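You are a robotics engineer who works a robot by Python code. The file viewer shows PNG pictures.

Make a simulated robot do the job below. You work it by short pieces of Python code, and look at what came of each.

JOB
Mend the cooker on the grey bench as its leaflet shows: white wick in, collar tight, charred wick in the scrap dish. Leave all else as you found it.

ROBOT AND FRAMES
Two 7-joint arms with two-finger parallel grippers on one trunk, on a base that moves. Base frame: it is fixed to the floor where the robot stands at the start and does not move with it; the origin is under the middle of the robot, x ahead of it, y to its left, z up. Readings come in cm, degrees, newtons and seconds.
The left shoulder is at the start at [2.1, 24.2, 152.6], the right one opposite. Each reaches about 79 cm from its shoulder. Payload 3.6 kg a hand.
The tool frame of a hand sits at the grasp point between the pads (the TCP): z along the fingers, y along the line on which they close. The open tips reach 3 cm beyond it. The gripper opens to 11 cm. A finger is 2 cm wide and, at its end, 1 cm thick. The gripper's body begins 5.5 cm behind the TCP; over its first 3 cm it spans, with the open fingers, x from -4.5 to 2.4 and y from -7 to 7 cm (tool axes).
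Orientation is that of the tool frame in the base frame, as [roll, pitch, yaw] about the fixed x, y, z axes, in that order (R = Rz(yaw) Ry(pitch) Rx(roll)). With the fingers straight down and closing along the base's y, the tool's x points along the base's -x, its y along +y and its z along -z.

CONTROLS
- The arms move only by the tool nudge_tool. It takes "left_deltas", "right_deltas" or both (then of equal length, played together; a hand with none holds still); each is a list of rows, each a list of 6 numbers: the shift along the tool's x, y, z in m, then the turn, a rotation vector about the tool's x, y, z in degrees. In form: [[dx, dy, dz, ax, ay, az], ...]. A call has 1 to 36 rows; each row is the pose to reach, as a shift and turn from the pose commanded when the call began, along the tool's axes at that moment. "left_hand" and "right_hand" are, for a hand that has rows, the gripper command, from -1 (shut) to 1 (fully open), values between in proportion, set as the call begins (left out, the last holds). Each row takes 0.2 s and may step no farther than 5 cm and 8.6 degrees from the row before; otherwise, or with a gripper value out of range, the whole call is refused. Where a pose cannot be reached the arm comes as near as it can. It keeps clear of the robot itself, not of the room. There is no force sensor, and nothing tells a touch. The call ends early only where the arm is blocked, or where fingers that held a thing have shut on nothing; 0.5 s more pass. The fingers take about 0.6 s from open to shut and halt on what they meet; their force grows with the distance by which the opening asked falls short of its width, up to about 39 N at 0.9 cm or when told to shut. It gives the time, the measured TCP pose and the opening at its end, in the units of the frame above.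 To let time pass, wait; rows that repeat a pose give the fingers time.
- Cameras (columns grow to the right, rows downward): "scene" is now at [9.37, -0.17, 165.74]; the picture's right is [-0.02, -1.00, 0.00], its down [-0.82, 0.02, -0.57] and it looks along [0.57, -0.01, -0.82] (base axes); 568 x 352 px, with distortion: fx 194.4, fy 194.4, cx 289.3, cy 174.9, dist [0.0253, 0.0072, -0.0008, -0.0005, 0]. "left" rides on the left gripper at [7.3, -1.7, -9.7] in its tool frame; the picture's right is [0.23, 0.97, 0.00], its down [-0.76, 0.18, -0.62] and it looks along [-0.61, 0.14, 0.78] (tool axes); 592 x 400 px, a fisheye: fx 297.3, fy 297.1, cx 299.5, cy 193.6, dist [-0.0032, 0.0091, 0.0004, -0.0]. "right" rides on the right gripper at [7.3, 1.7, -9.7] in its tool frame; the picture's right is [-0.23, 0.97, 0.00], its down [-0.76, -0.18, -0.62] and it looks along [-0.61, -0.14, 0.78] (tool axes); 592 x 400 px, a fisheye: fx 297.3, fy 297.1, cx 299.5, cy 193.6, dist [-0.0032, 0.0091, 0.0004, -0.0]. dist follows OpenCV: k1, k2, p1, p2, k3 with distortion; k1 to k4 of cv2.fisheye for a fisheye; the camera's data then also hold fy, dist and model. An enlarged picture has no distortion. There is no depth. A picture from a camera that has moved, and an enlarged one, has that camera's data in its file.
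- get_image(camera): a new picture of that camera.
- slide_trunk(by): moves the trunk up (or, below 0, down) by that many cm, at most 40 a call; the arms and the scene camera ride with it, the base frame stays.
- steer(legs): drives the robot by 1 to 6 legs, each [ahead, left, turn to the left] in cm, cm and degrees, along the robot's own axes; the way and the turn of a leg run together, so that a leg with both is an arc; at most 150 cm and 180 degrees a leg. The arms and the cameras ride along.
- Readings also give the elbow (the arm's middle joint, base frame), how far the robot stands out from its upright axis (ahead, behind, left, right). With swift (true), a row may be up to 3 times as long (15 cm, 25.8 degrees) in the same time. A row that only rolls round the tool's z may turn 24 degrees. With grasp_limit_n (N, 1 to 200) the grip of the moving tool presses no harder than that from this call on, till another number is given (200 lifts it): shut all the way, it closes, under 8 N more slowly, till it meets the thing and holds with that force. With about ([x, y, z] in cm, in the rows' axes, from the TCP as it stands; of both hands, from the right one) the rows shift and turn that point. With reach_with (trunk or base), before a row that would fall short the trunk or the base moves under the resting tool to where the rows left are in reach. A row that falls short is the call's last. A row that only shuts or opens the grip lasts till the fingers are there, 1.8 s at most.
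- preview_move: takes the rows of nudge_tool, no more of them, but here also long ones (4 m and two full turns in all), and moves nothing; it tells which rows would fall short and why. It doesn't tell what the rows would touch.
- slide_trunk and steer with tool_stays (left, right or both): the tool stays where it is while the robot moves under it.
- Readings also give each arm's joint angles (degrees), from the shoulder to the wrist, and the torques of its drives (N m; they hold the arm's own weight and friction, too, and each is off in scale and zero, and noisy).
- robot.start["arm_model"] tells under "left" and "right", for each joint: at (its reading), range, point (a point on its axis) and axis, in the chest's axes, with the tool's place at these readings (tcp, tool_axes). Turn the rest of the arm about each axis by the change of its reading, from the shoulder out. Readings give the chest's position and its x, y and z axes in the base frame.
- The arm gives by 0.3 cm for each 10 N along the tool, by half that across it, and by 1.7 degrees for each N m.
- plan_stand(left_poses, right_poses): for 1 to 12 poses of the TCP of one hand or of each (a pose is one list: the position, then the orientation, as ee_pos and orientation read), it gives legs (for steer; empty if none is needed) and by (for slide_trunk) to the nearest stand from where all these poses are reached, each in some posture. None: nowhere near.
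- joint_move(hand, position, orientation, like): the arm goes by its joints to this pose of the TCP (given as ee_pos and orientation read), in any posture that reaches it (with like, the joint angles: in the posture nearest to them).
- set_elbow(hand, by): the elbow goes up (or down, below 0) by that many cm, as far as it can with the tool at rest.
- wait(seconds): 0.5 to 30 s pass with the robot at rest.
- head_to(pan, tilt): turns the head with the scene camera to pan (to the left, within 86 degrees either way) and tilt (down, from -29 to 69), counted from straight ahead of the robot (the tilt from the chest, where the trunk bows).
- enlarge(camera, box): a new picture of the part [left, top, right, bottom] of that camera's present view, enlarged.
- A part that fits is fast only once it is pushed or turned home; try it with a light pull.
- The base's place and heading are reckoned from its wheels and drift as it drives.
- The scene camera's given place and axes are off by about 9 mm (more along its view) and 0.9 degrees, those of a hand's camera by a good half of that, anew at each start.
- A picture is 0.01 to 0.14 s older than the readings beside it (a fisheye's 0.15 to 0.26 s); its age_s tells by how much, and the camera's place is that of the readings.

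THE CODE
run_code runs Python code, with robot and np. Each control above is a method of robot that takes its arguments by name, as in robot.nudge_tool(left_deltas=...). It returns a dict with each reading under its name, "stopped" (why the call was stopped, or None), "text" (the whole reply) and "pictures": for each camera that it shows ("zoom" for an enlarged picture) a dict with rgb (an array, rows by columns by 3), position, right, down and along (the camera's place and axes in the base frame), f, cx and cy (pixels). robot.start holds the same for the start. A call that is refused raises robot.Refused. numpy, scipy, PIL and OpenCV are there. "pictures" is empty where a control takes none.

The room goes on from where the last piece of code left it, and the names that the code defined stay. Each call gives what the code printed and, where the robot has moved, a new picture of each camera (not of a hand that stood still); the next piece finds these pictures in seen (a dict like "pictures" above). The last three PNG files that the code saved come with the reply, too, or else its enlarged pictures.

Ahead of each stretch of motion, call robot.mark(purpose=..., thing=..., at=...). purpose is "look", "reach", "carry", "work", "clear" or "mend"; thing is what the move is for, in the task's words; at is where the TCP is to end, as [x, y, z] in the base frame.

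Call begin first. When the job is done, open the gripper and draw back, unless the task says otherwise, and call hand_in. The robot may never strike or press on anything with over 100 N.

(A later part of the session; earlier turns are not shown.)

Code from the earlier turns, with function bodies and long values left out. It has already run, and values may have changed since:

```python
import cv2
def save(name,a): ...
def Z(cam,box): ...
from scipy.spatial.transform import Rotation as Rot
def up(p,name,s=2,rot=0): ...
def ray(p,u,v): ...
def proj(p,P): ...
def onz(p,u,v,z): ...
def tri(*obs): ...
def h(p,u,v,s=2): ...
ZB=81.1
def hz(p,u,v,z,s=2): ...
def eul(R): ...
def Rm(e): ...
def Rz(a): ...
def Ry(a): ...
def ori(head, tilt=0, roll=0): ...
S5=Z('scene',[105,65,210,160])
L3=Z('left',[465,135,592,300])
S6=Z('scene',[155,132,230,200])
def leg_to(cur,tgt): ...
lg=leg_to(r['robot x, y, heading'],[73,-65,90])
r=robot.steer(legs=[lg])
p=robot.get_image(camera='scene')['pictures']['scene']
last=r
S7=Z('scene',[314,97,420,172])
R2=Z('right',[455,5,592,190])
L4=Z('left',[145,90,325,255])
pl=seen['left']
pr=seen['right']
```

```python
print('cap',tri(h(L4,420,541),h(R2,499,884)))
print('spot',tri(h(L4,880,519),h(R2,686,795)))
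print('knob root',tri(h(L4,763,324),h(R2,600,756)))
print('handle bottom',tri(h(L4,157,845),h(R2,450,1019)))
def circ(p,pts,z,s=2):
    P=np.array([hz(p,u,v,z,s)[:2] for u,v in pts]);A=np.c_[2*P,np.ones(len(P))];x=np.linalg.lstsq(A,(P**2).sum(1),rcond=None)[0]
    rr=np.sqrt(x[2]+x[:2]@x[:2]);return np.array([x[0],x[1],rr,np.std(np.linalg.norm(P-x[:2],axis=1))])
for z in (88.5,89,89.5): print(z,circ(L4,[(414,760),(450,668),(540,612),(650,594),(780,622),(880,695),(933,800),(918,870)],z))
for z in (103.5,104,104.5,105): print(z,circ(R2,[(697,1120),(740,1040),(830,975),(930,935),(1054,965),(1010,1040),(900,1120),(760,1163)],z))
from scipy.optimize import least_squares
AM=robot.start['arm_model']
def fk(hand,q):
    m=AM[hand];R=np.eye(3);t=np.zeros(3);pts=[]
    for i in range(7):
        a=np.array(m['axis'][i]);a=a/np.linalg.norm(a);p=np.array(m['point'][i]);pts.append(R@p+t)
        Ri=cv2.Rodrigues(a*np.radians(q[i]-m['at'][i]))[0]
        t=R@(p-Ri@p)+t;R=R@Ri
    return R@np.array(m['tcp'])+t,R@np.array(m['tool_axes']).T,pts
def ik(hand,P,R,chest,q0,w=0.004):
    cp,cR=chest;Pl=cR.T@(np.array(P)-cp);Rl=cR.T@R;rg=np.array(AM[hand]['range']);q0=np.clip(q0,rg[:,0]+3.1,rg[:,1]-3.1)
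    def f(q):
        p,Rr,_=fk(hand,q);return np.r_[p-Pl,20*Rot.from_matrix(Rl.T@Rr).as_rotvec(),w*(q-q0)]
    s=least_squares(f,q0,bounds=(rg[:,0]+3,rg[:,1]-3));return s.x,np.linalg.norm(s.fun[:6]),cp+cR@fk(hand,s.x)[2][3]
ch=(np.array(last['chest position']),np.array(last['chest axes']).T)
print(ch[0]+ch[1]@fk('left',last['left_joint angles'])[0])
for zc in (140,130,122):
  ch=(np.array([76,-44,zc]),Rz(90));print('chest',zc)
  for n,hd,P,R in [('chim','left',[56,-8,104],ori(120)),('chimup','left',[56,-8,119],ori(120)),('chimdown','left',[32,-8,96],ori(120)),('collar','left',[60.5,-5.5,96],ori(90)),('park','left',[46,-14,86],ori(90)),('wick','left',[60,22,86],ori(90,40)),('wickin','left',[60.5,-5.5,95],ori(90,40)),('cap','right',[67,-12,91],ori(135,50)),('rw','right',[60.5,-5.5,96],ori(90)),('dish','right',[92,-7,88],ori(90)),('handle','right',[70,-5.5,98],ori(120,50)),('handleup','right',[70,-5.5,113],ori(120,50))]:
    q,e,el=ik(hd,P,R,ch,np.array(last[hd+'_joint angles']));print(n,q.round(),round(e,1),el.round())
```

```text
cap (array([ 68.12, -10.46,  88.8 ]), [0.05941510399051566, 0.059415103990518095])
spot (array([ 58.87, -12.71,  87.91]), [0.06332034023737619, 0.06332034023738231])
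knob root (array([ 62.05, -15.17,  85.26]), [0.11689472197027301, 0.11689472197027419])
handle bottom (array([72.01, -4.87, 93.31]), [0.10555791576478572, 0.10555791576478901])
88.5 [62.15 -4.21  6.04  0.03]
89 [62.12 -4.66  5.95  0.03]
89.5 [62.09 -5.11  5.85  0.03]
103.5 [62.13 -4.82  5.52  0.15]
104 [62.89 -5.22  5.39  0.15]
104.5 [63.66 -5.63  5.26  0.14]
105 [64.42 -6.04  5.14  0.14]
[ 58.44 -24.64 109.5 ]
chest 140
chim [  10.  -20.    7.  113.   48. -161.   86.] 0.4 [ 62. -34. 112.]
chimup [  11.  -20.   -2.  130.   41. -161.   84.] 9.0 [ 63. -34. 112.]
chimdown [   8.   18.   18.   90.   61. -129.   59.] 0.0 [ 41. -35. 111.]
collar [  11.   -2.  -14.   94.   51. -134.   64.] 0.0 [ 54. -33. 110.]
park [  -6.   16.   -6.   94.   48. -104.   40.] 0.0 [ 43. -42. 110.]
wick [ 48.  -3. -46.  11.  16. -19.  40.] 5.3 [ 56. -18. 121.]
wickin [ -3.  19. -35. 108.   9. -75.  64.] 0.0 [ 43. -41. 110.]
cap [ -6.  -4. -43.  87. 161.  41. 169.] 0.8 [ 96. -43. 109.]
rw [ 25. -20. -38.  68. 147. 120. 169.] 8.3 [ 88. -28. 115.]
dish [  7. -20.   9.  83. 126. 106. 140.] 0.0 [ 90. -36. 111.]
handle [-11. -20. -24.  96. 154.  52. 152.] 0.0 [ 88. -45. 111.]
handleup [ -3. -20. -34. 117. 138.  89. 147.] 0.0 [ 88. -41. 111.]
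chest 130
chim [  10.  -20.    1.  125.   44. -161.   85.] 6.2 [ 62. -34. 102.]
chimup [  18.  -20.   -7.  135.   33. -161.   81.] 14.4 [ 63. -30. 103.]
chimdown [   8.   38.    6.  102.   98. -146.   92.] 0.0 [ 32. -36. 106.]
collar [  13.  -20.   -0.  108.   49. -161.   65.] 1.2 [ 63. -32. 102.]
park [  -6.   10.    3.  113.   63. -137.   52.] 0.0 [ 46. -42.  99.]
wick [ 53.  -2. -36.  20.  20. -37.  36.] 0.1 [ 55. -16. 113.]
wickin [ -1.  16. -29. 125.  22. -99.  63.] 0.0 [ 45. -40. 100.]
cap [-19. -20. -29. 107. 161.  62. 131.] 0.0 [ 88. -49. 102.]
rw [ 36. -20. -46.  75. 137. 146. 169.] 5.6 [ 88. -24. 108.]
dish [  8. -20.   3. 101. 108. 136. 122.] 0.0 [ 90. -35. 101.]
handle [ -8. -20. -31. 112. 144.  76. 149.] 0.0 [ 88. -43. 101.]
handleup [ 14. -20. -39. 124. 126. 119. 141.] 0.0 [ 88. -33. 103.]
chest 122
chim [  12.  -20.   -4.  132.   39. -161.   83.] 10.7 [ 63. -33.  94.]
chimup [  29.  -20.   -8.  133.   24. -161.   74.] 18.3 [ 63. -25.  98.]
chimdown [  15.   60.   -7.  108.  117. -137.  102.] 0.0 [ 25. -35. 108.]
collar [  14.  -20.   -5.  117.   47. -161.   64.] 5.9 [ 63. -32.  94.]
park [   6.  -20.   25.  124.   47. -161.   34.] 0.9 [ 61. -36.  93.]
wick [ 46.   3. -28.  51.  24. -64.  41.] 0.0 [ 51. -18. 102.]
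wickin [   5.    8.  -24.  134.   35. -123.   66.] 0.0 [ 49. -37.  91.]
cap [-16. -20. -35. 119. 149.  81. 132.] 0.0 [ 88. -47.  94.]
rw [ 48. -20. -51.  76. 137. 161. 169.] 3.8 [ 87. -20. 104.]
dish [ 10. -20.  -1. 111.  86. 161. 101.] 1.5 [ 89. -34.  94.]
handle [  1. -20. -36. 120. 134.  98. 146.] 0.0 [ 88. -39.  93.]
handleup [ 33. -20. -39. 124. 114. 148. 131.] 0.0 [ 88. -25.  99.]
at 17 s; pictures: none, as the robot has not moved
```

```python
def iks(hand,P,R,chest,q0,q2s=(-10,15,40,65)):
    cp,cR=chest;Pl=cR.T@(np.array(P)-cp);Rl=cR.T@R;out=[]
    for q2 in q2s:
        def f(q):
            p,Rr,_=fk(hand,q);return np.r_[p-Pl,20*Rot.from_matrix(Rl.T@Rr).as_rotvec(),0.05*(q[1]-q2)]
        rg=np.array(AM[hand]['range'],float);rg[4]=[-400,400];rg[6]=[-400,400]
        if q0[5]>0: rg[5,0]=0
        else: rg[5,1]=0
        qq=np.array(q0,float);qq[1]=q2;qq[5]=np.sign(q0[5])*100
        s=least_squares(f,qq,bounds=(rg[:,0],rg[:,1]))
        e=np.linalg.norm(s.fun[:6]);out.append(str(s.x.round().astype(int).tolist()) if e<0.2 else 'x%.0f'%e)
    return ' '.join(out)
for zc in (142,130):
  ch=(np.array([74,-44,zc]),Rz(90));print('chest',zc)
  for n,hd,P,R in [('chim','left',[58,-7,104],ori(120)),('chimup','left',[58,-7,119],ori(120)),('chimdown','left',[34,-8,96],ori(120)),('spr','left',[62,-4.5,102],ori(90)),('sprup','left',[62,-4.5,108],ori(90)),('collar','left',[62,-4.5,96],ori(90)),('park','left',[46,-14,86],ori(90)),('wick','left',[61,22,86],ori(90,40)),('wickin','left',[62,-4.5,95],ori(90,40)),('lhold','left',[53,-9,90],ori(30,50)),('cap','right',[69,-12,90],ori(135,50)),('rw','right',[62,-4.5,96],ori(120)),('dish','right',[94,-7,88],ori(90)),('handle','right',[72,-4.8,98],ori(120,50)),('handleup','right',[72,-4.8,113],ori(120,50))]:
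    print(n,iks(hd,P,R,ch,np.array(last[hd+'_joint angles'])))
```

```text
chest 142
chim [10, -10, -7, 106, 62, -161, 106] [18, 15, -29, 106, 86, -151, 128] [62, 39, -90, 106, 92, -95, 129] [61, 39, -90, 107, 92, -95, 128]
chimup [49, 32, -49, 117, 139, -164, 171] [49, 32, -49, 117, 139, -164, 171] [66, 40, -69, 117, 122, -128, 148] [83, 43, -90, 118, 118, -107, 139]
chimdown [20, -10, 44, 91, 21, -122, 28] [6, 15, 13, 91, 57, -125, 61] [6, 40, -14, 91, 74, -107, 75] [52, 63, -90, 91, 88, -66, 82]
spr [14, -10, -12, 95, 51, -146, 70] [27, 15, -41, 95, 79, -134, 93] [61, 30, -90, 96, 91, -94, 97] x0
sprup x0 [31, 15, -39, 102, 99, -154, 112] [68, 32, -90, 102, 100, -100, 102] x0
collar [12, -10, -11, 86, 36, -125, 55] [26, 15, -45, 86, 67, -116, 81] [54, 27, -90, 86, 83, -86, 90] x0
park [-3, -10, 18, 90, 23, -101, 13] [-5, 15, -9, 90, 44, -99, 40] [10, 40, -48, 90, 60, -82, 61] [37, 48, -90, 90, 65, -63, 74]
wick x7 x7 x7 x7
wickin [-11, -10, -13, 100, -4, -62, 31] [2, 15, -40, 100, 5, -74, 68] [38, 31, -90, 100, 21, -82, 114] [38, 32, -90, 101, 21, -81, 114]
lhold [-2, -10, 31, 85, 73, -99, -69] [-8, 15, 0, 85, 86, -70, -63] [1, 40, -37, 84, 101, -36, -65] [33, 52, -90, 85, 172, -10, -124]
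cap [-14, -10, -24, 85, 185, 37, 132] [12, 15, -70, 85, 157, 36, 211] [26, 18, -90, 85, 149, 41, 236] x0
rw [54, -19, -90, 39, 214, 85, 188] x0 x1 x1
dish [7, -10, 5, 80, 137, 104, 144] [12, 15, -29, 80, 168, 101, 173] [45, 34, -90, 80, 214, 72, 216] [45, 34, -90, 81, 214, 71, 217]
handle [-8, -10, -25, 96, 161, 51, 158] [15, 15, -61, 96, 155, 57, 207] [38, 21, -90, 96, 154, 62, 235] x0
handleup [-1, -10, -32, 120, 146, 88, 151] [24, 15, -57, 120, 154, 91, 189] [56, 24, -90, 120, 164, 86, 226] x0
chest 130
chim [43, 30, -46, 116, 131, -164, 166] [43, 30, -46, 116, 132, -164, 166] [63, 40, -71, 116, 115, -124, 144] [79, 42, -90, 117, 112, -105, 137]
chimup x0 [75, 35, -56, 116, 163, -164, 181] [87, 40, -71, 116, 146, -135, 157] [103, 42, -90, 116, 140, -114, 142]
chimdown x1 [10, 27, 8, 107, 103, -164, 105] [9, 40, -2, 107, 100, -144, 99] [22, 65, -34, 107, 99, -106, 93]
spr [42, 20, -46, 107, 122, -164, 132] [42, 20, -46, 107, 123, -164, 132] [76, 33, -90, 107, 110, -104, 107] [76, 34, -90, 107, 109, -104, 107]
sprup [55, 24, -52, 109, 138, -164, 141] [55, 24, -52, 109, 138, -164, 141] [85, 34, -90, 109, 120, -108, 110] [85, 34, -90, 110, 120, -107, 109]
collar x0 [31, 15, -39, 102, 99, -154, 112] [68, 32, -90, 102, 100, -100, 102] x0
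park [-3, -10, 15, 114, 43, -137, 34] [-6, 15, -4, 114, 65, -135, 60] [2, 40, -27, 114, 74, -115, 73] [48, 60, -90, 114, 77, -79, 84]
wick x0 x1 x1 x1
wickin [-7, -10, -18, 121, 7, -92, 38] [6, 15, -37, 121, 22, -103, 72] [51, 37, -90, 121, 43, -102, 120] [51, 37, -90, 121, 42, -101, 120]
lhold [-4, -10, 26, 110, 84, -120, -39] [-11, 15, 6, 110, 86, -89, -36] [-9, 40, -14, 110, 87, -59, -34] [26, 65, -69, 110, 84, -19, -29]
cap [-17, -10, -29, 111, 167, 63, 136] [6, 15, -57, 111, 162, 62, 182] [35, 24, -90, 111, 158, 63, 220] x0
rw [68, -12, -90, 63, 217, 102, 194] x0 x0 x1
dish [8, -10, 1, 103, 114, 142, 121] [12, 15, -22, 103, 147, 138, 153] [38, 40, -65, 103, 198, 104, 202] [57, 43, -90, 103, 215, 87, 218]
handle [-4, -10, -31, 116, 149, 80, 153] [20, 15, -57, 116, 155, 84, 191] [51, 24, -90, 116, 162, 82, 226] x0
handleup [19, -10, -37, 128, 133, 124, 144] [46, 15, -60, 128, 159, 116, 188] [79, 24, -90, 129, 182, 96, 229] x0
at 17 s; pictures: none, as the robot has not moved
```

```python
from scipy.spatial.transform import Slerp
cmd={}
def meas(hand,r=None):
    r=r or last; return np.array(r[hand+'_ee_pos'],float),Rm(r[hand+'_orientation'])
def sync(*hands):
    for hd in hands or ('left','right'): cmd[hd]=meas(hd)
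def ang(A,B): return np.degrees(np.linalg.norm(Rot.from_matrix(A.T@B).as_rotvec()))
def plan(hand,wps,step=3.0,astep=7.5,n=None,ease=True):
    P=[cmd[hand][0]];R=[cmd[hand][1]]
    for w in wps:
        P.append(np.array(w[0],float));R.append(R[-1] if len(w)<2 or w[1] is None else w[1])
    L=[max(np.linalg.norm(P[i+1]-P[i])/(wps[i][2] if len(wps[i])>2 else step),ang(R[i],R[i+1])/astep,1e-3) for i in range(len(wps))]
    T=np.r_[0,np.cumsum(L)];nn=int(np.ceil(T[-1]-1e-6))+(1 if ease and T[-1]>1.5 else 0)
    nn=max(nn,n or 1);w=np.ones(nn)
    if ease and nn>2: w[0]=w[-1]=0.5
    ts=np.clip(np.cumsum(w)/w.sum()*T[-1],0,T[-1]);sl=Slerp(T,Rot.from_matrix(R));P=np.array(P)
    return [(np.array([np.interp(t,T,P[:,k]) for k in range(3)]),sl(t).as_matrix()) for t in ts]
def torows(hand,poses):
    P0,R0_=cmd[hand]
    return [[float(x) for x in np.r_[R0_.T@(P-P0)/100,Rot.from_matrix(R0_.T@R).as_rotvec(degrees=True)]] for P,R in poses]
def show(r,hands=('left','right')):
    for hd in hands:
        P,R=meas(hd,r);print(hd,'pos',P,'err',P-cmd[hd][0],'rot',Rot.from_matrix(R@cmd[hd][1].T).as_rotvec(degrees=True),'open',r[hd+'_opening'],'q',r[hd+'_joint angles'],'tq',r[hd+'_joint torques'])
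    ex={k:v for k,v in r.items() if k not in robot.start and k!='pictures'}
    print('t',r['clock'],'chest',r['chest position'],'stopped',r['stopped'],ex)
def go(left=None,right=None,lh=None,rh=None,step=3.0,astep=7.5,dry=False,n=None,quiet=False,**kw):
    global last
    W={k:v for k,v in (('left',left),('right',right)) if v is not None}
    nn=max([len(plan(k,v,step,astep,n)) for k,v in W.items()])
    PS={k:plan(k,v,step,astep,nn) for k,v in W.items()}
    a={k+'_deltas':torows(k,v) for k,v in PS.items()}
    if dry: print(nn,robot.preview_move(**a)['text']);return
    if lh is not None:a['left_hand']=lh
    if rh is not None:a['right_hand']=rh
    r=robot.nudge_tool(**a,**kw);last=r
    for k in W: cmd[k]=PS[k][-1]
    if not quiet: show(r,list(W))
    return r
def op(cm): return float(np.clip(cm/5.5-1,-1,1))
def pic(cam): return robot.get_image(camera=cam)['pictures'][cam]
sync()
robot.mark(purpose='reach',thing='cooker',at=[42,-10,107])
go(left=[([42,-27.5,116],ori(70))],dry=True)
go(left=[([42,-27.5,116],ori(70))])
last=robot.steer(legs=[[17.3,0,0]]);print(last['text'])
```

```text
7 every row is in reach
left pos [ 42.06 -27.58 115.98] err [ 0.06 -0.08 -0.02] rot [ 0.25 -0.2   0.1 ] open 10.97 q [16.5, 45.4, -27.2, 112.0, 93.0, -125.9, 59.0] tq [9.62, 7.96, 6.02, 2.74, 0.17, -0.16, 0.14]
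t 19.5 chest [73.26, -62.86, 152.63] stopped None {"left joints allow a turn about the tool's z of": [230.0, -110.0]}
clock: 22.2
left_ee_pos: [41.99, -9.92, 116.07]
left_orientation: [-180.0, 0.2, -109.6]
left_opening: 10.97
left_joint angles: [16.7, 45.4, -27.4, 112.0, 93.1, -126.1, 59.5]
left_joint torques: [9.51, 7.86, 5.72, 3.08, -0.01, -0.1, 0.1]
left_elbow: [27.48, -34.4, 131.46]
right_ee_pos: [97.15, 2.37, 115.92]
right_orientation: [179.9, 0.0, -89.2]
right_opening: 11.03
right_joint angles: [30.2, -11.3, 14.6, 84.0, 105.5, 143.3, 109.7]
right_joint torques: [13.04, -0.06, -3.36, 5.8, 0.15, -0.22, -0.29]
right_elbow: [91.85, -25.08, 127.47]
trunk travel left (down, up): [-63.9, 12.4]
robot x, y, heading: [73.13, -45.17, 90.7]
stands out: [52.8, 31.7, 53.3, 31.6]
chest position: [73.14, -45.22, 152.59]
chest axes: [[-0.0131, 0.9999, -0.0031], [-0.9999, -0.0131, -0.0001], [-0.0001, 0.0031, 1.0]]
head pan, tilt: [12.0, 58.1]
at 22 s; pictures: scene, right, left
```

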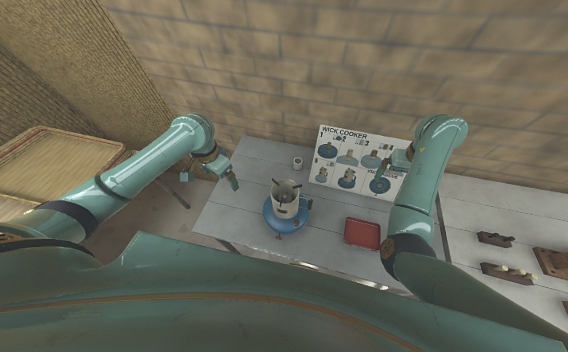

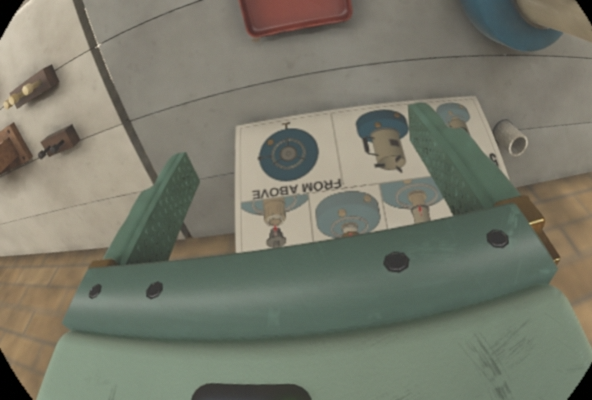

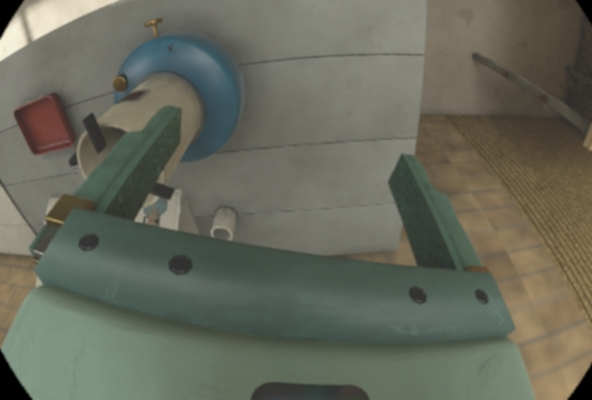

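```python
sync()
def ZZ(cam,box):
    z=Z(cam,box)
    if cam!='scene': z['tcp']=meas(cam)
    z['cam']=cam
    return z
def ZP(cam,P,half):
    p=pic(cam);u,v=proj(p,P);H,W=p['rgb'].shape[:2]
    return ZZ(cam,[int(max(0,u-half)),int(max(0,v-half)),int(min(W,u+half)),int(min(H,v+half))])
S8=ZZ('scene',[255,172,320,245]);up(S8,'a.png')
L5=ZZ('left',[65,10,250,195]);up(L5,'b.png')
R3=ZZ('right',[235,110,385,260]);up(R3,'c.png',2,2)
```

```text
at 22 s; pictures: a.png, b.png, c.png
```

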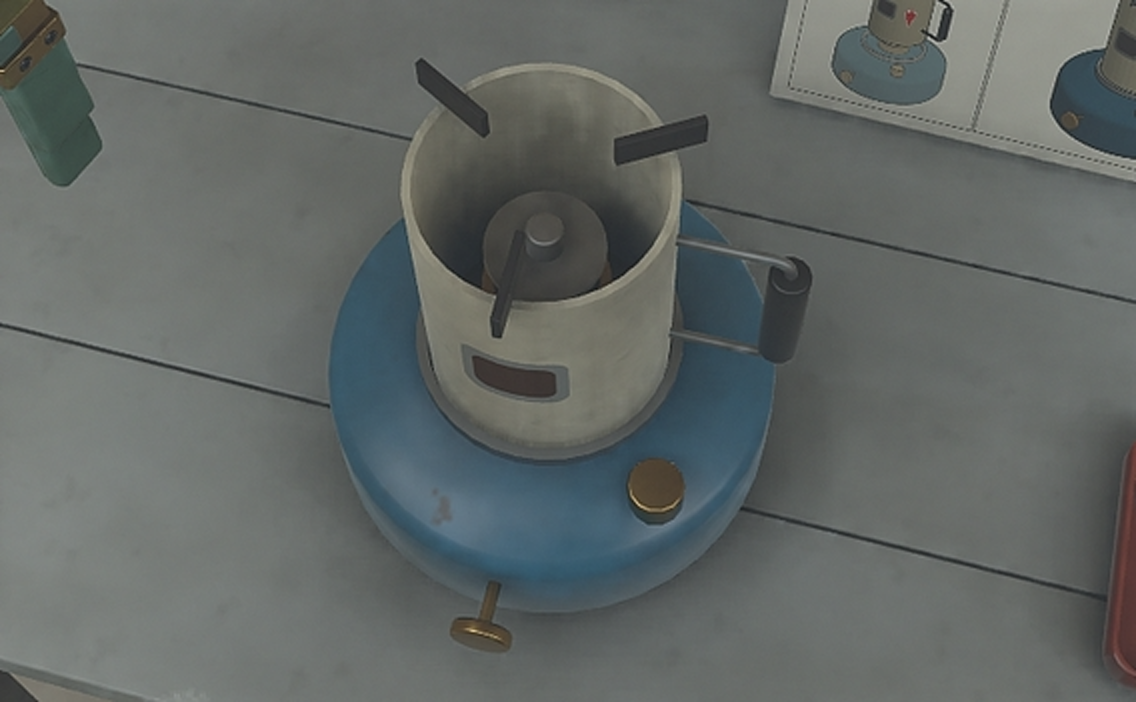

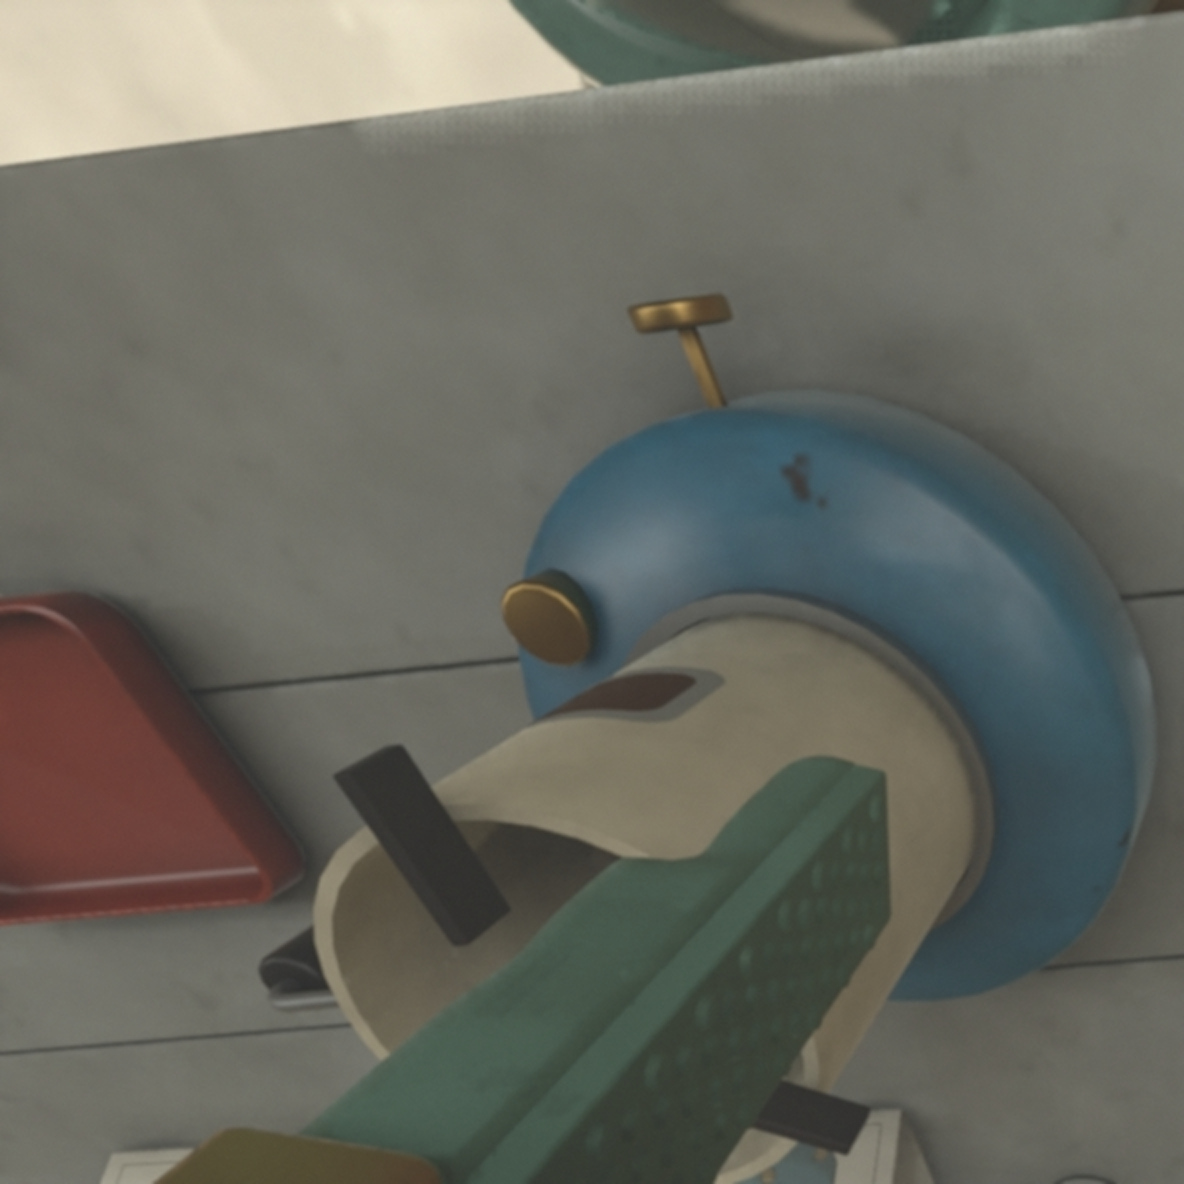

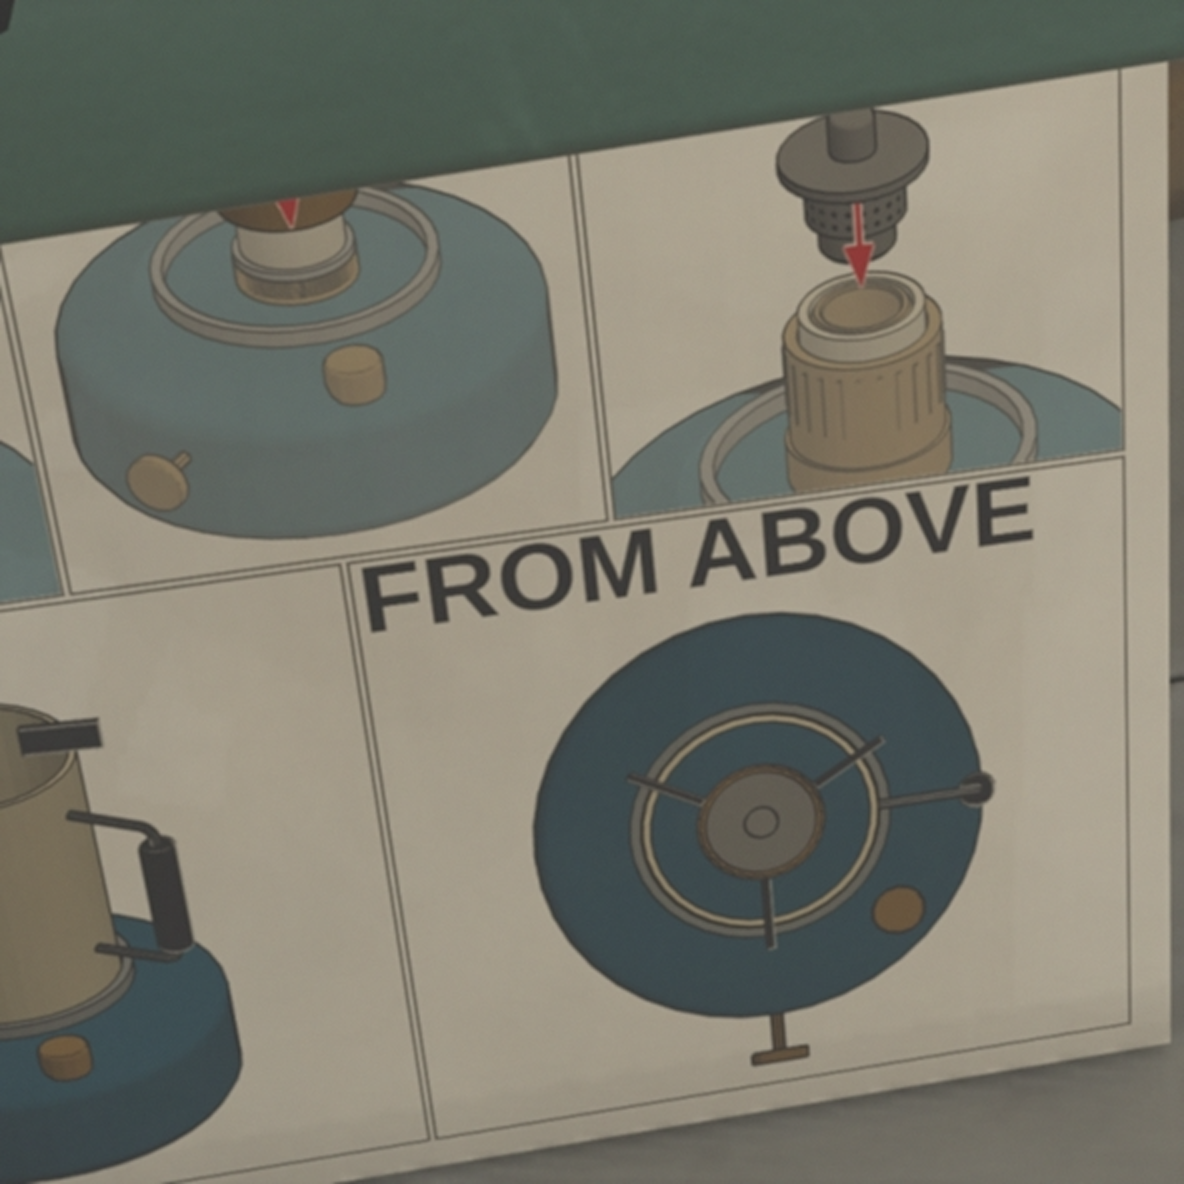

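```python
print('cap',hz(L5,546,622,88.8),hz(S8,656,484,88.8),'spot',hz(L5,823,502,87.91),hz(S8,435,492,87.91))
print('handle bottom',hz(S8,777,346,93.3),[hz(S8,790,275,z) for z in (99,100)])
robot.mark(purpose='reach',thing='chimney handle of the cooker',at=[72,-4.8,96.5])
last=robot.slide_trunk(by=-8);sync();show(last);print(last['chest axes'])
def chest(): return (np.array(last['chest position']),np.array(last['chest axes']).T)
RH=ori(122,50);PH=np.array([72,-4.8,96.5]);pre=PH-9*RH[:,2]
for P in (pre,PH,PH+[0,0,15]):
    print(ik('right',P,RH,chest(),np.array([0,20,-10,95,50,-60,0.])))
print(iks('right',[120,-8,90],ori(100,50),chest(),np.array([0,20,-10,95,50,-60,0.])))
qq=ik('right',pre,RH,chest(),np.array([0,20,-10,95,50,-60,0.]))[0];q0=np.array(last['right_joint angles'])
for t in np.linspace(0,1,9):
    P,R,pts=fk('right',q0+(qq-q0)*t);print(chest()[0]+chest()[1]@P,chest()[0]+chest()[1]@pts[5])
```

```text
cap [ 67.52 -10.7   88.8 ] [ 68.66 -11.31  88.8 ] spot [ 58.03 -12.78  87.91] [ 59.6  -13.41  87.91]
handle bottom [72.5  -6.03 93.3 ] [array([72.41, -5.45, 99.  ]), array([ 72.39,  -5.92, 100.  ])]
left pos [ 42.03  -9.91 108.1 ] err [0. 0. 0.] rot [0. 0. 0.] open 10.97 q [35.6, 59.0, -55.4, 112.9, 93.1, -103.7, 58.7] tq [10.05, 6.86, 6.55, 1.6, 0.03, -0.16, 0.14]
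right pos [ 97.     2.25 107.85] err [0. 0. 0.] rot [0. 0. 0.] open 11.03 q [30.1, -11.2, 14.2, 85.2, 104.8, 144.5, 108.7] tq [13.15, -0.77, -3.3, 5.18, 0.05, -0.18, -0.29]
t 23.7 chest [73.13, -44.87, 144.48] stopped None {}
[[-0.013, 0.9998, -0.0132], [-0.9999, -0.013, -0.0001], [-0.0002, 0.0132, 0.9999]]
(array([-16.68,  -1.83, -24.87, 111.99,  15.07, -55.37,   2.66]), np.float64(0.004634357621415904), array([ 95.13, -49.44, 113.98]))
(array([ -4.68,  -7.69, -23.56,  87.85,  11.53, -42.54,  -1.71]), np.float64(0.005562653171300711), array([ 91.94, -42.93, 113.61]))
(array([ -2.13,  -8.21, -28.13, 114.88,  18.81, -78.27,  14.83]), np.float64(0.004301116604150666), array([ 91.44, -41.66, 113.71]))
[26, -4, 90, 67, 51, -87, -82] [-5, 15, 30, 67, 83, -51, -63] [-11, 40, -9, 67, 114, -18, -71] [26, 61, -90, 67, 274, -28, -179]
[ 97.17   2.2  107.87] [ 97.14   2.2  126.87]
[106.11   1.87 108.88] [ 95.69   0.04 124.66]
[110.47   2.98 114.57] [ 94.07  -2.38 122.52]
[108.4    5.01 121.18] [ 92.33  -5.1  120.52]
[100.73   6.58 125.01] [ 90.5   -8.13 118.69]
[ 90.42   6.17 123.96] [ 88.65 -11.46 117.11]
[ 81.15   2.89 118.25] [ 86.82 -15.08 115.84]
[ 75.84  -3.07 110.01] [ 85.04 -18.94 114.95]
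[ 75.65 -10.65 102.29] [ 83.37 -22.99 114.5 ]
at 24 s; pictures: scene, right, left
```

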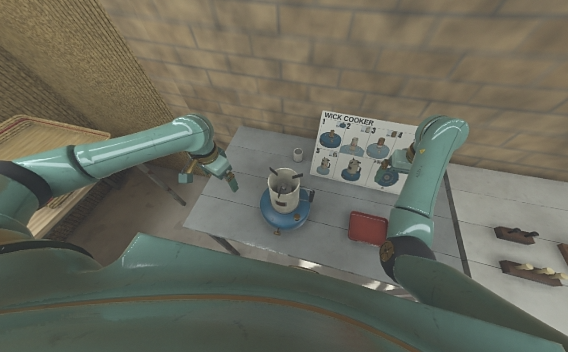

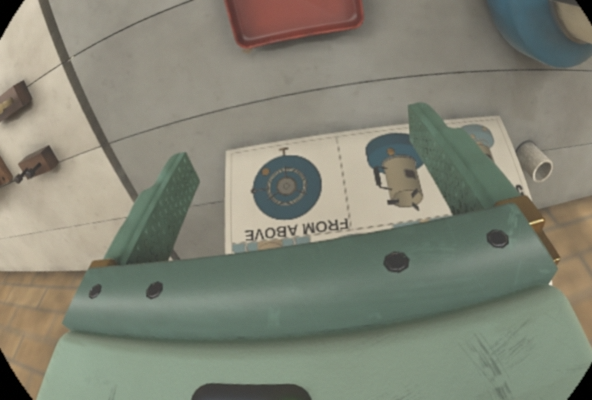

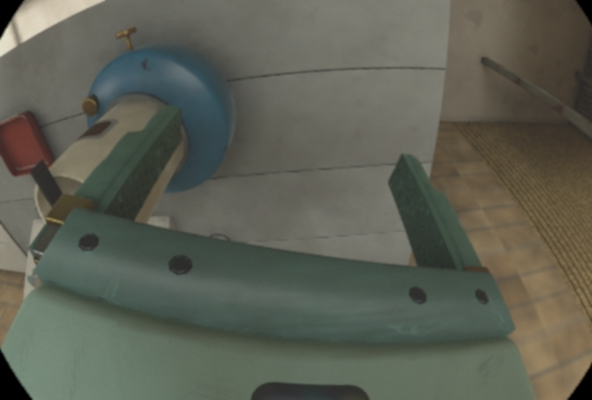

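```python
L6=ZZ('left',[60,15,245,200]);S9=ZZ('scene',[252,162,322,242]);R4=ZZ('right',[480,100,570,190])
def handpts(o=11):
    pts=[]
    for s in (-1,1):
        for x in (-1,1):
            for z,t in ((3,1),(0,1.5),(-3,1.7),(-5.5,1.5)):
                pts+= [[x,s*o/2,z],[x,s*(o/2+t),z]]
        for x in (-4.5,2.4):
            for z in (-5.5,-8.5,-12): pts+=[[x,s*max(5.5,o/2+1.5),z],[x,0,z]]
    for a in (-2.5,2.5):
        for b in (-4,4):
            for c in (-2.5,2.5): pts.append([7.8+a,b,-10.5+c])
    return np.array(pts)
pre2=np.array([80,-13,102.]);qq=ik('right',pre2,RH,chest(),np.array([-10,10,-10,105,30,-60,0.]))[0];print(qq)
for t in np.linspace(0,1,17):
    P,R,_=fk('right',q0+(qq-q0)*t);W=chest()[0]+(chest()[1]@(P[:,None]+R@handpts().T)).T
    d=np.hypot(np.maximum(np.hypot(W[:,0]-61.8,W[:,1]+4.8)-7,0),np.maximum(W[:,2]-106,0)).min()
    d2=np.hypot(np.maximum(np.hypot(W[:,0]-72,W[:,1]+4.8)-1,0),np.maximum(W[:,2]-102,0)).min()
    print(round(t,2),round(d,1),round(d2,1),W[:,2].min().round(1),W[:,1].max().round(1))
try:
    last=robot.joint_move(hand='right',position=list(pre2),orientation=eul(RH),like=list(qq));sync('right');show(last)
except robot.Refused as e: print('refused',e)
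```

```text
[-22.37   3.29 -20.7  117.57  21.14 -53.6   -1.66]
0.0 22.1 18.8 104.9 6.8
0.06 25.9 23.1 102.7 7.4
0.12 26.3 24.4 102.5 7.9
0.19 27.9 25.3 104.2 8.3
0.25 30.4 27.4 107.7 8.4
0.31 32.7 30.1 110.9 9.5
0.38 31.1 29.5 113.9 10.6
0.44 28.9 27.1 115.6 11.2
0.5 26.8 25.3 113.7 11.4
0.56 23.4 22.3 112.2 10.9
0.62 17.9 18.6 111.3 9.7
0.69 14.1 14.0 110.9 7.9
0.75 11.4 10.1 108.5 5.6
0.81 10.4 10.3 104.5 2.9
0.88 7.2 9.0 101.2 -0.1
0.94 4.3 4.5 99.5 -3.5
1.0 7.4 7.8 99.3 -7.1
left pos [ 41.9   -9.85 108.21] err [-0.13  0.06  0.11] rot [0. 0. 0.] open 10.97 q [35.4, 58.9, -55.3, 112.7, 92.8, -103.5, 58.5] tq [10.15, 6.99, 6.77, 1.88, 0.12, -0.24, 0.19]
right pos [ 80.07 -12.96 101.97] err [0. 0. 0.] rot [0. 0. 0.] open 11.03 q [-22.2, 4.2, -21.2, 117.5, 21.1, -53.3, -0.9] tq [2.07, -1.27, -1.89, 6.52, 0.12, 0.43, -0.3]
t 28.0 chest [72.97, -44.66, 144.66] stopped None {}
at 28 s; pictures: scene, right, 065_zoom.png, 066_zoom.png, 067_zoom.png
```

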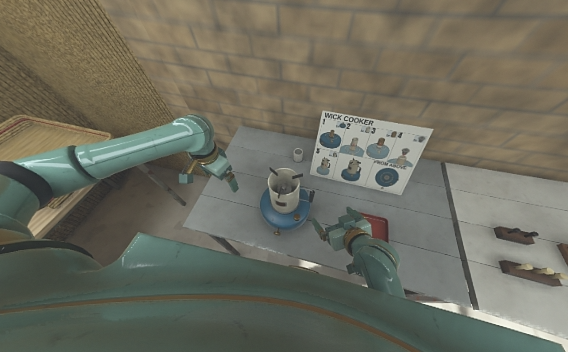

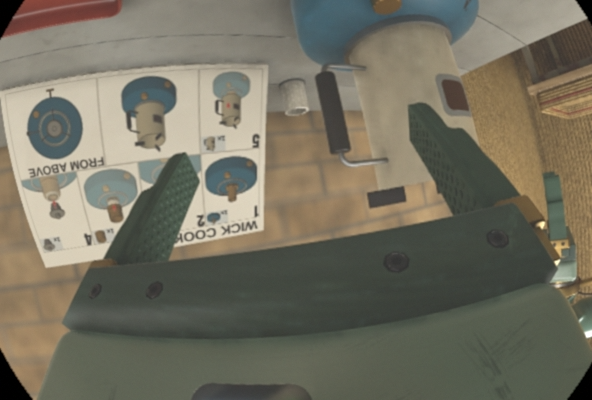

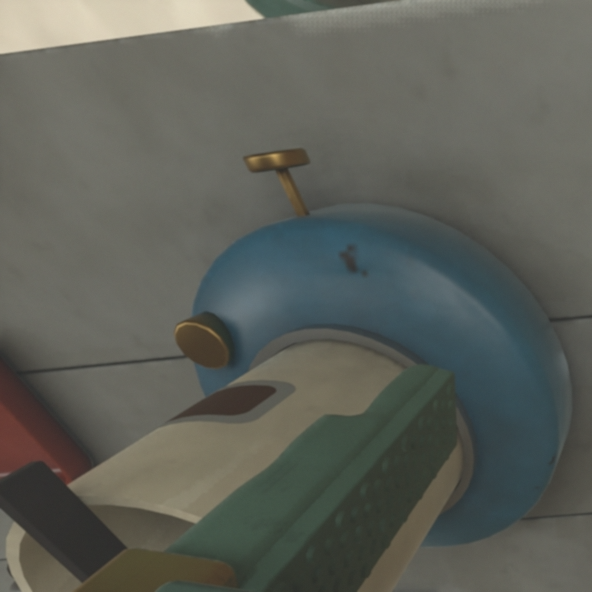

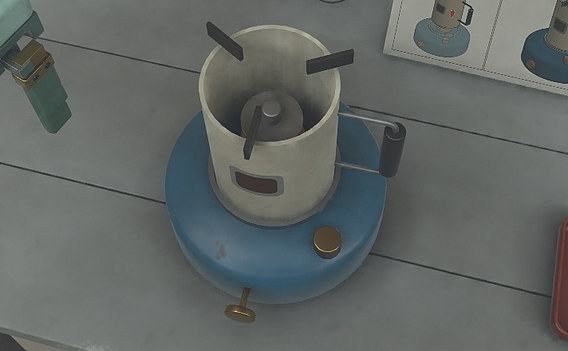

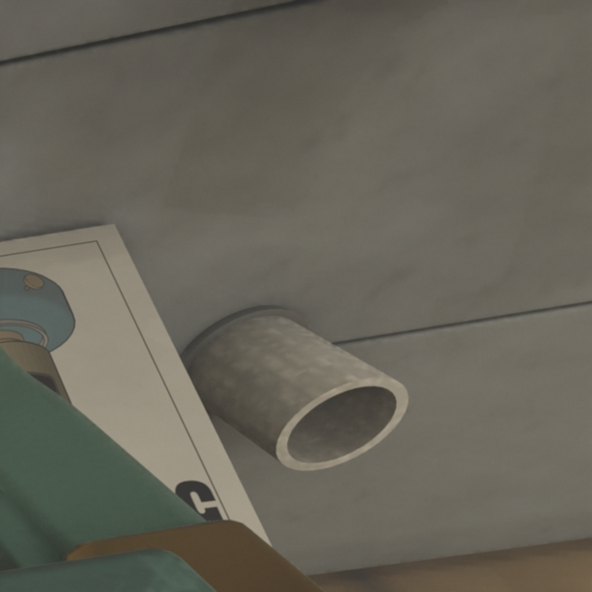

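```python
sync()
R5=ZZ('right',[295,0,480,185]);up(R5,'a.png')
S10=ZZ('scene',[252,162,332,247]);up(S10,'b.png')
R6=ZZ('right',[10,130,200,270]);up(R6,'c.png',2,2)
```

```text
at 28 s; pictures: a.png, b.png, c.png
```

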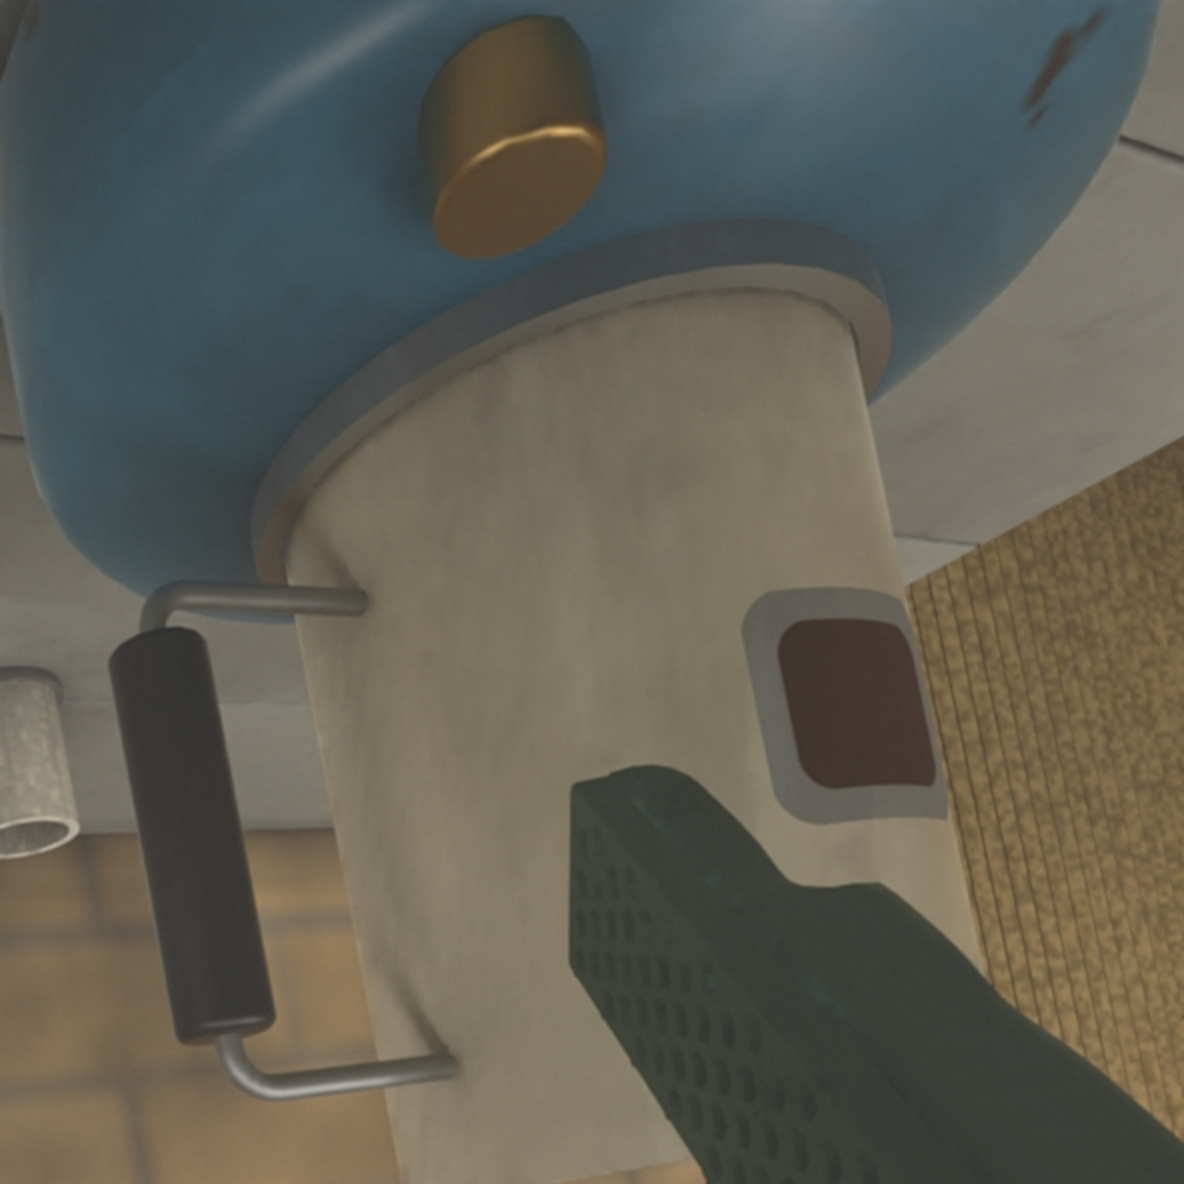

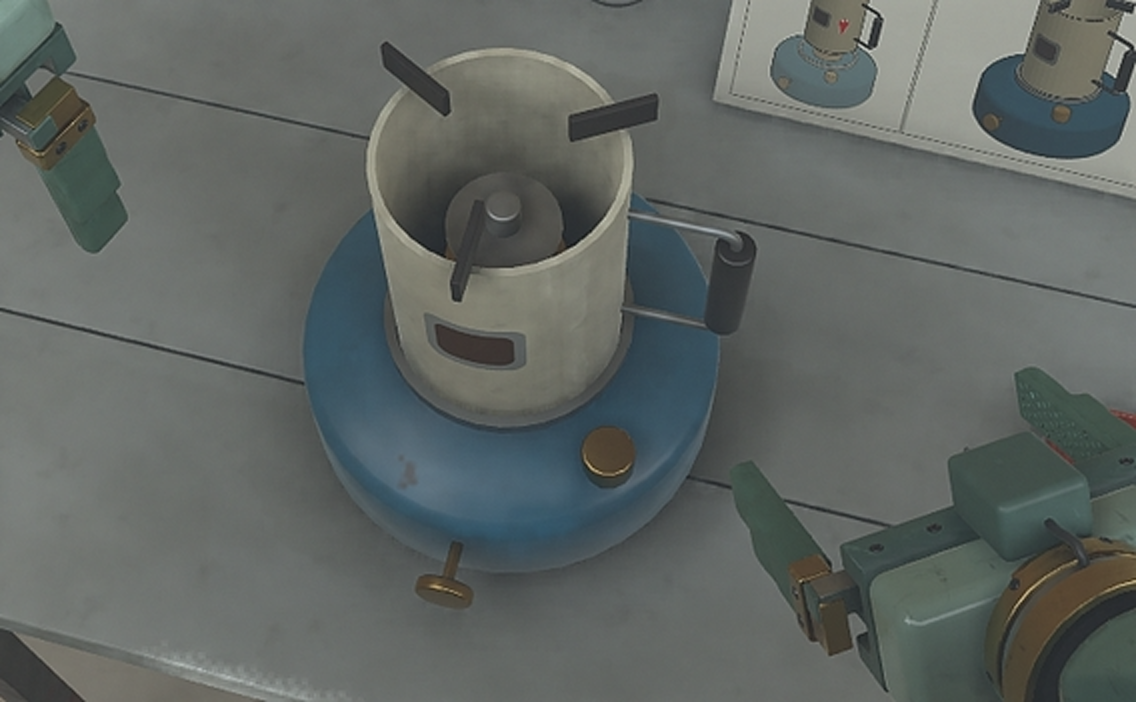

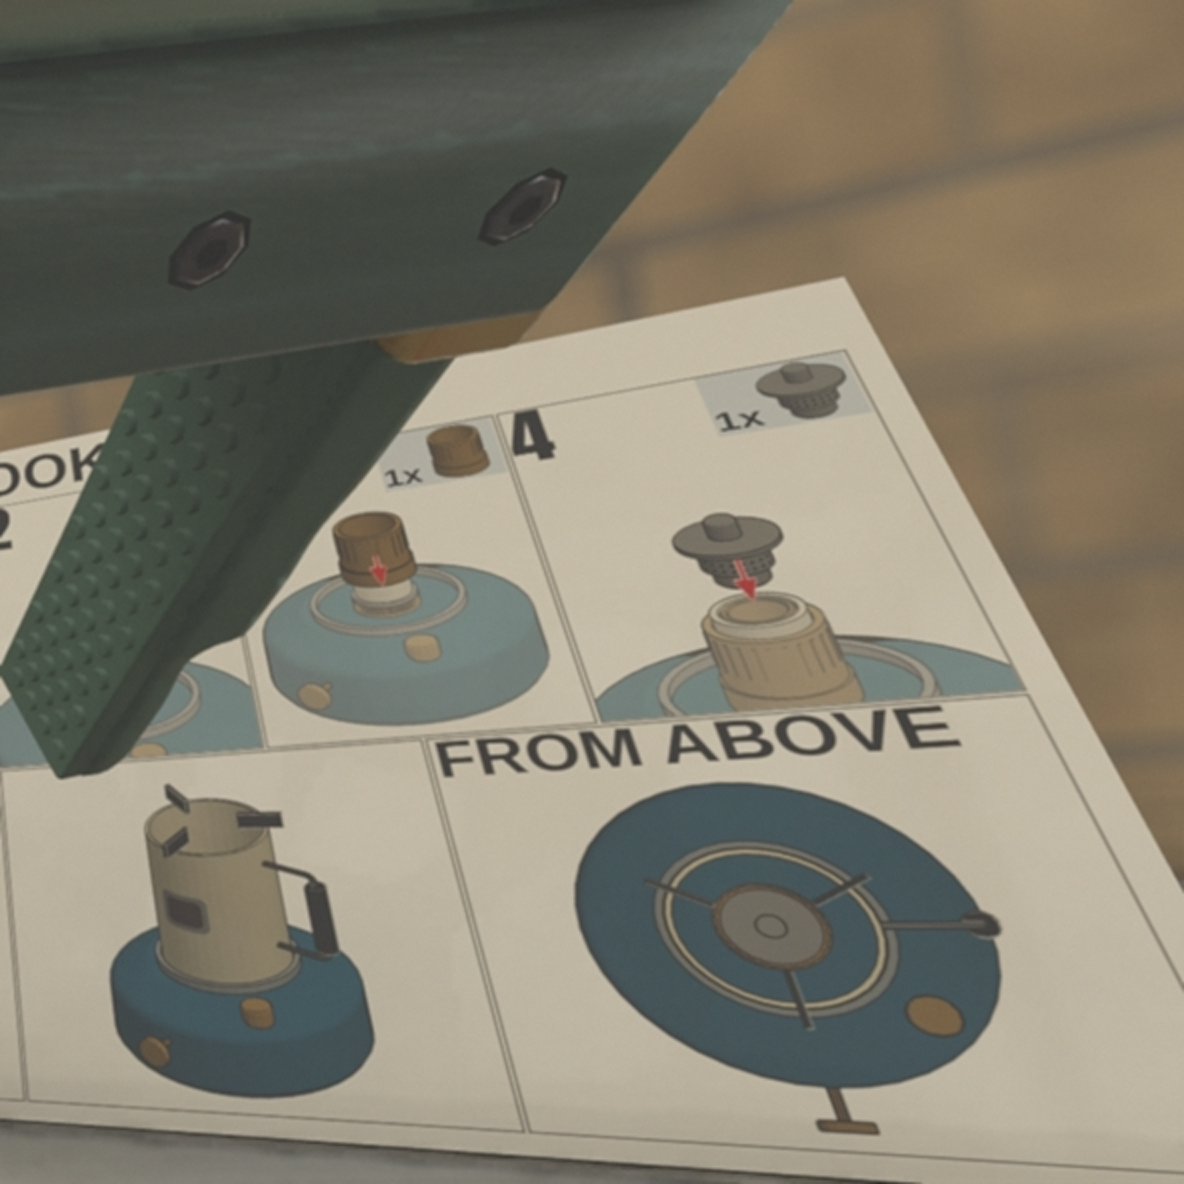

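```python
FR1=ZZ('right',[155,140,215,200]);FR2=ZZ('right',[390,92,450,152]);FL1=ZZ('left',[140,92,200,152]);FL2=ZZ('left',[372,140,432,200])
def grid(ims,nc=2,g=1.0):
    ims=[(255*(i/255.)**g).astype(np.uint8) for i in ims]
    while len(ims)%nc: ims.append(ims[0]*0)
    return np.vstack([np.hstack(ims[i:i+nc]) for i in range(0,len(ims),nc)])
save('a.png',grid([z['rgb'] for z in (FR1,FR2,FL1,FL2)],g=0.7))
SC={}
for cam,pts in (('right',[(95,291),(154,290),(396,262),(497,239)]),('left',[(88,242),(180,265),(418,296),(481,297)])):
    SC[cam]=[ZZ(cam,[u-22,v-22,u+22,v+22]) for u,v in pts]
save('b.png',grid([z['rgb'] for z in SC['right']],g=0.6));save('c.png',grid([z['rgb'] for z in SC['left']],g=0.6))
```

```text
at 28 s; pictures: a.png, b.png, c.png
```

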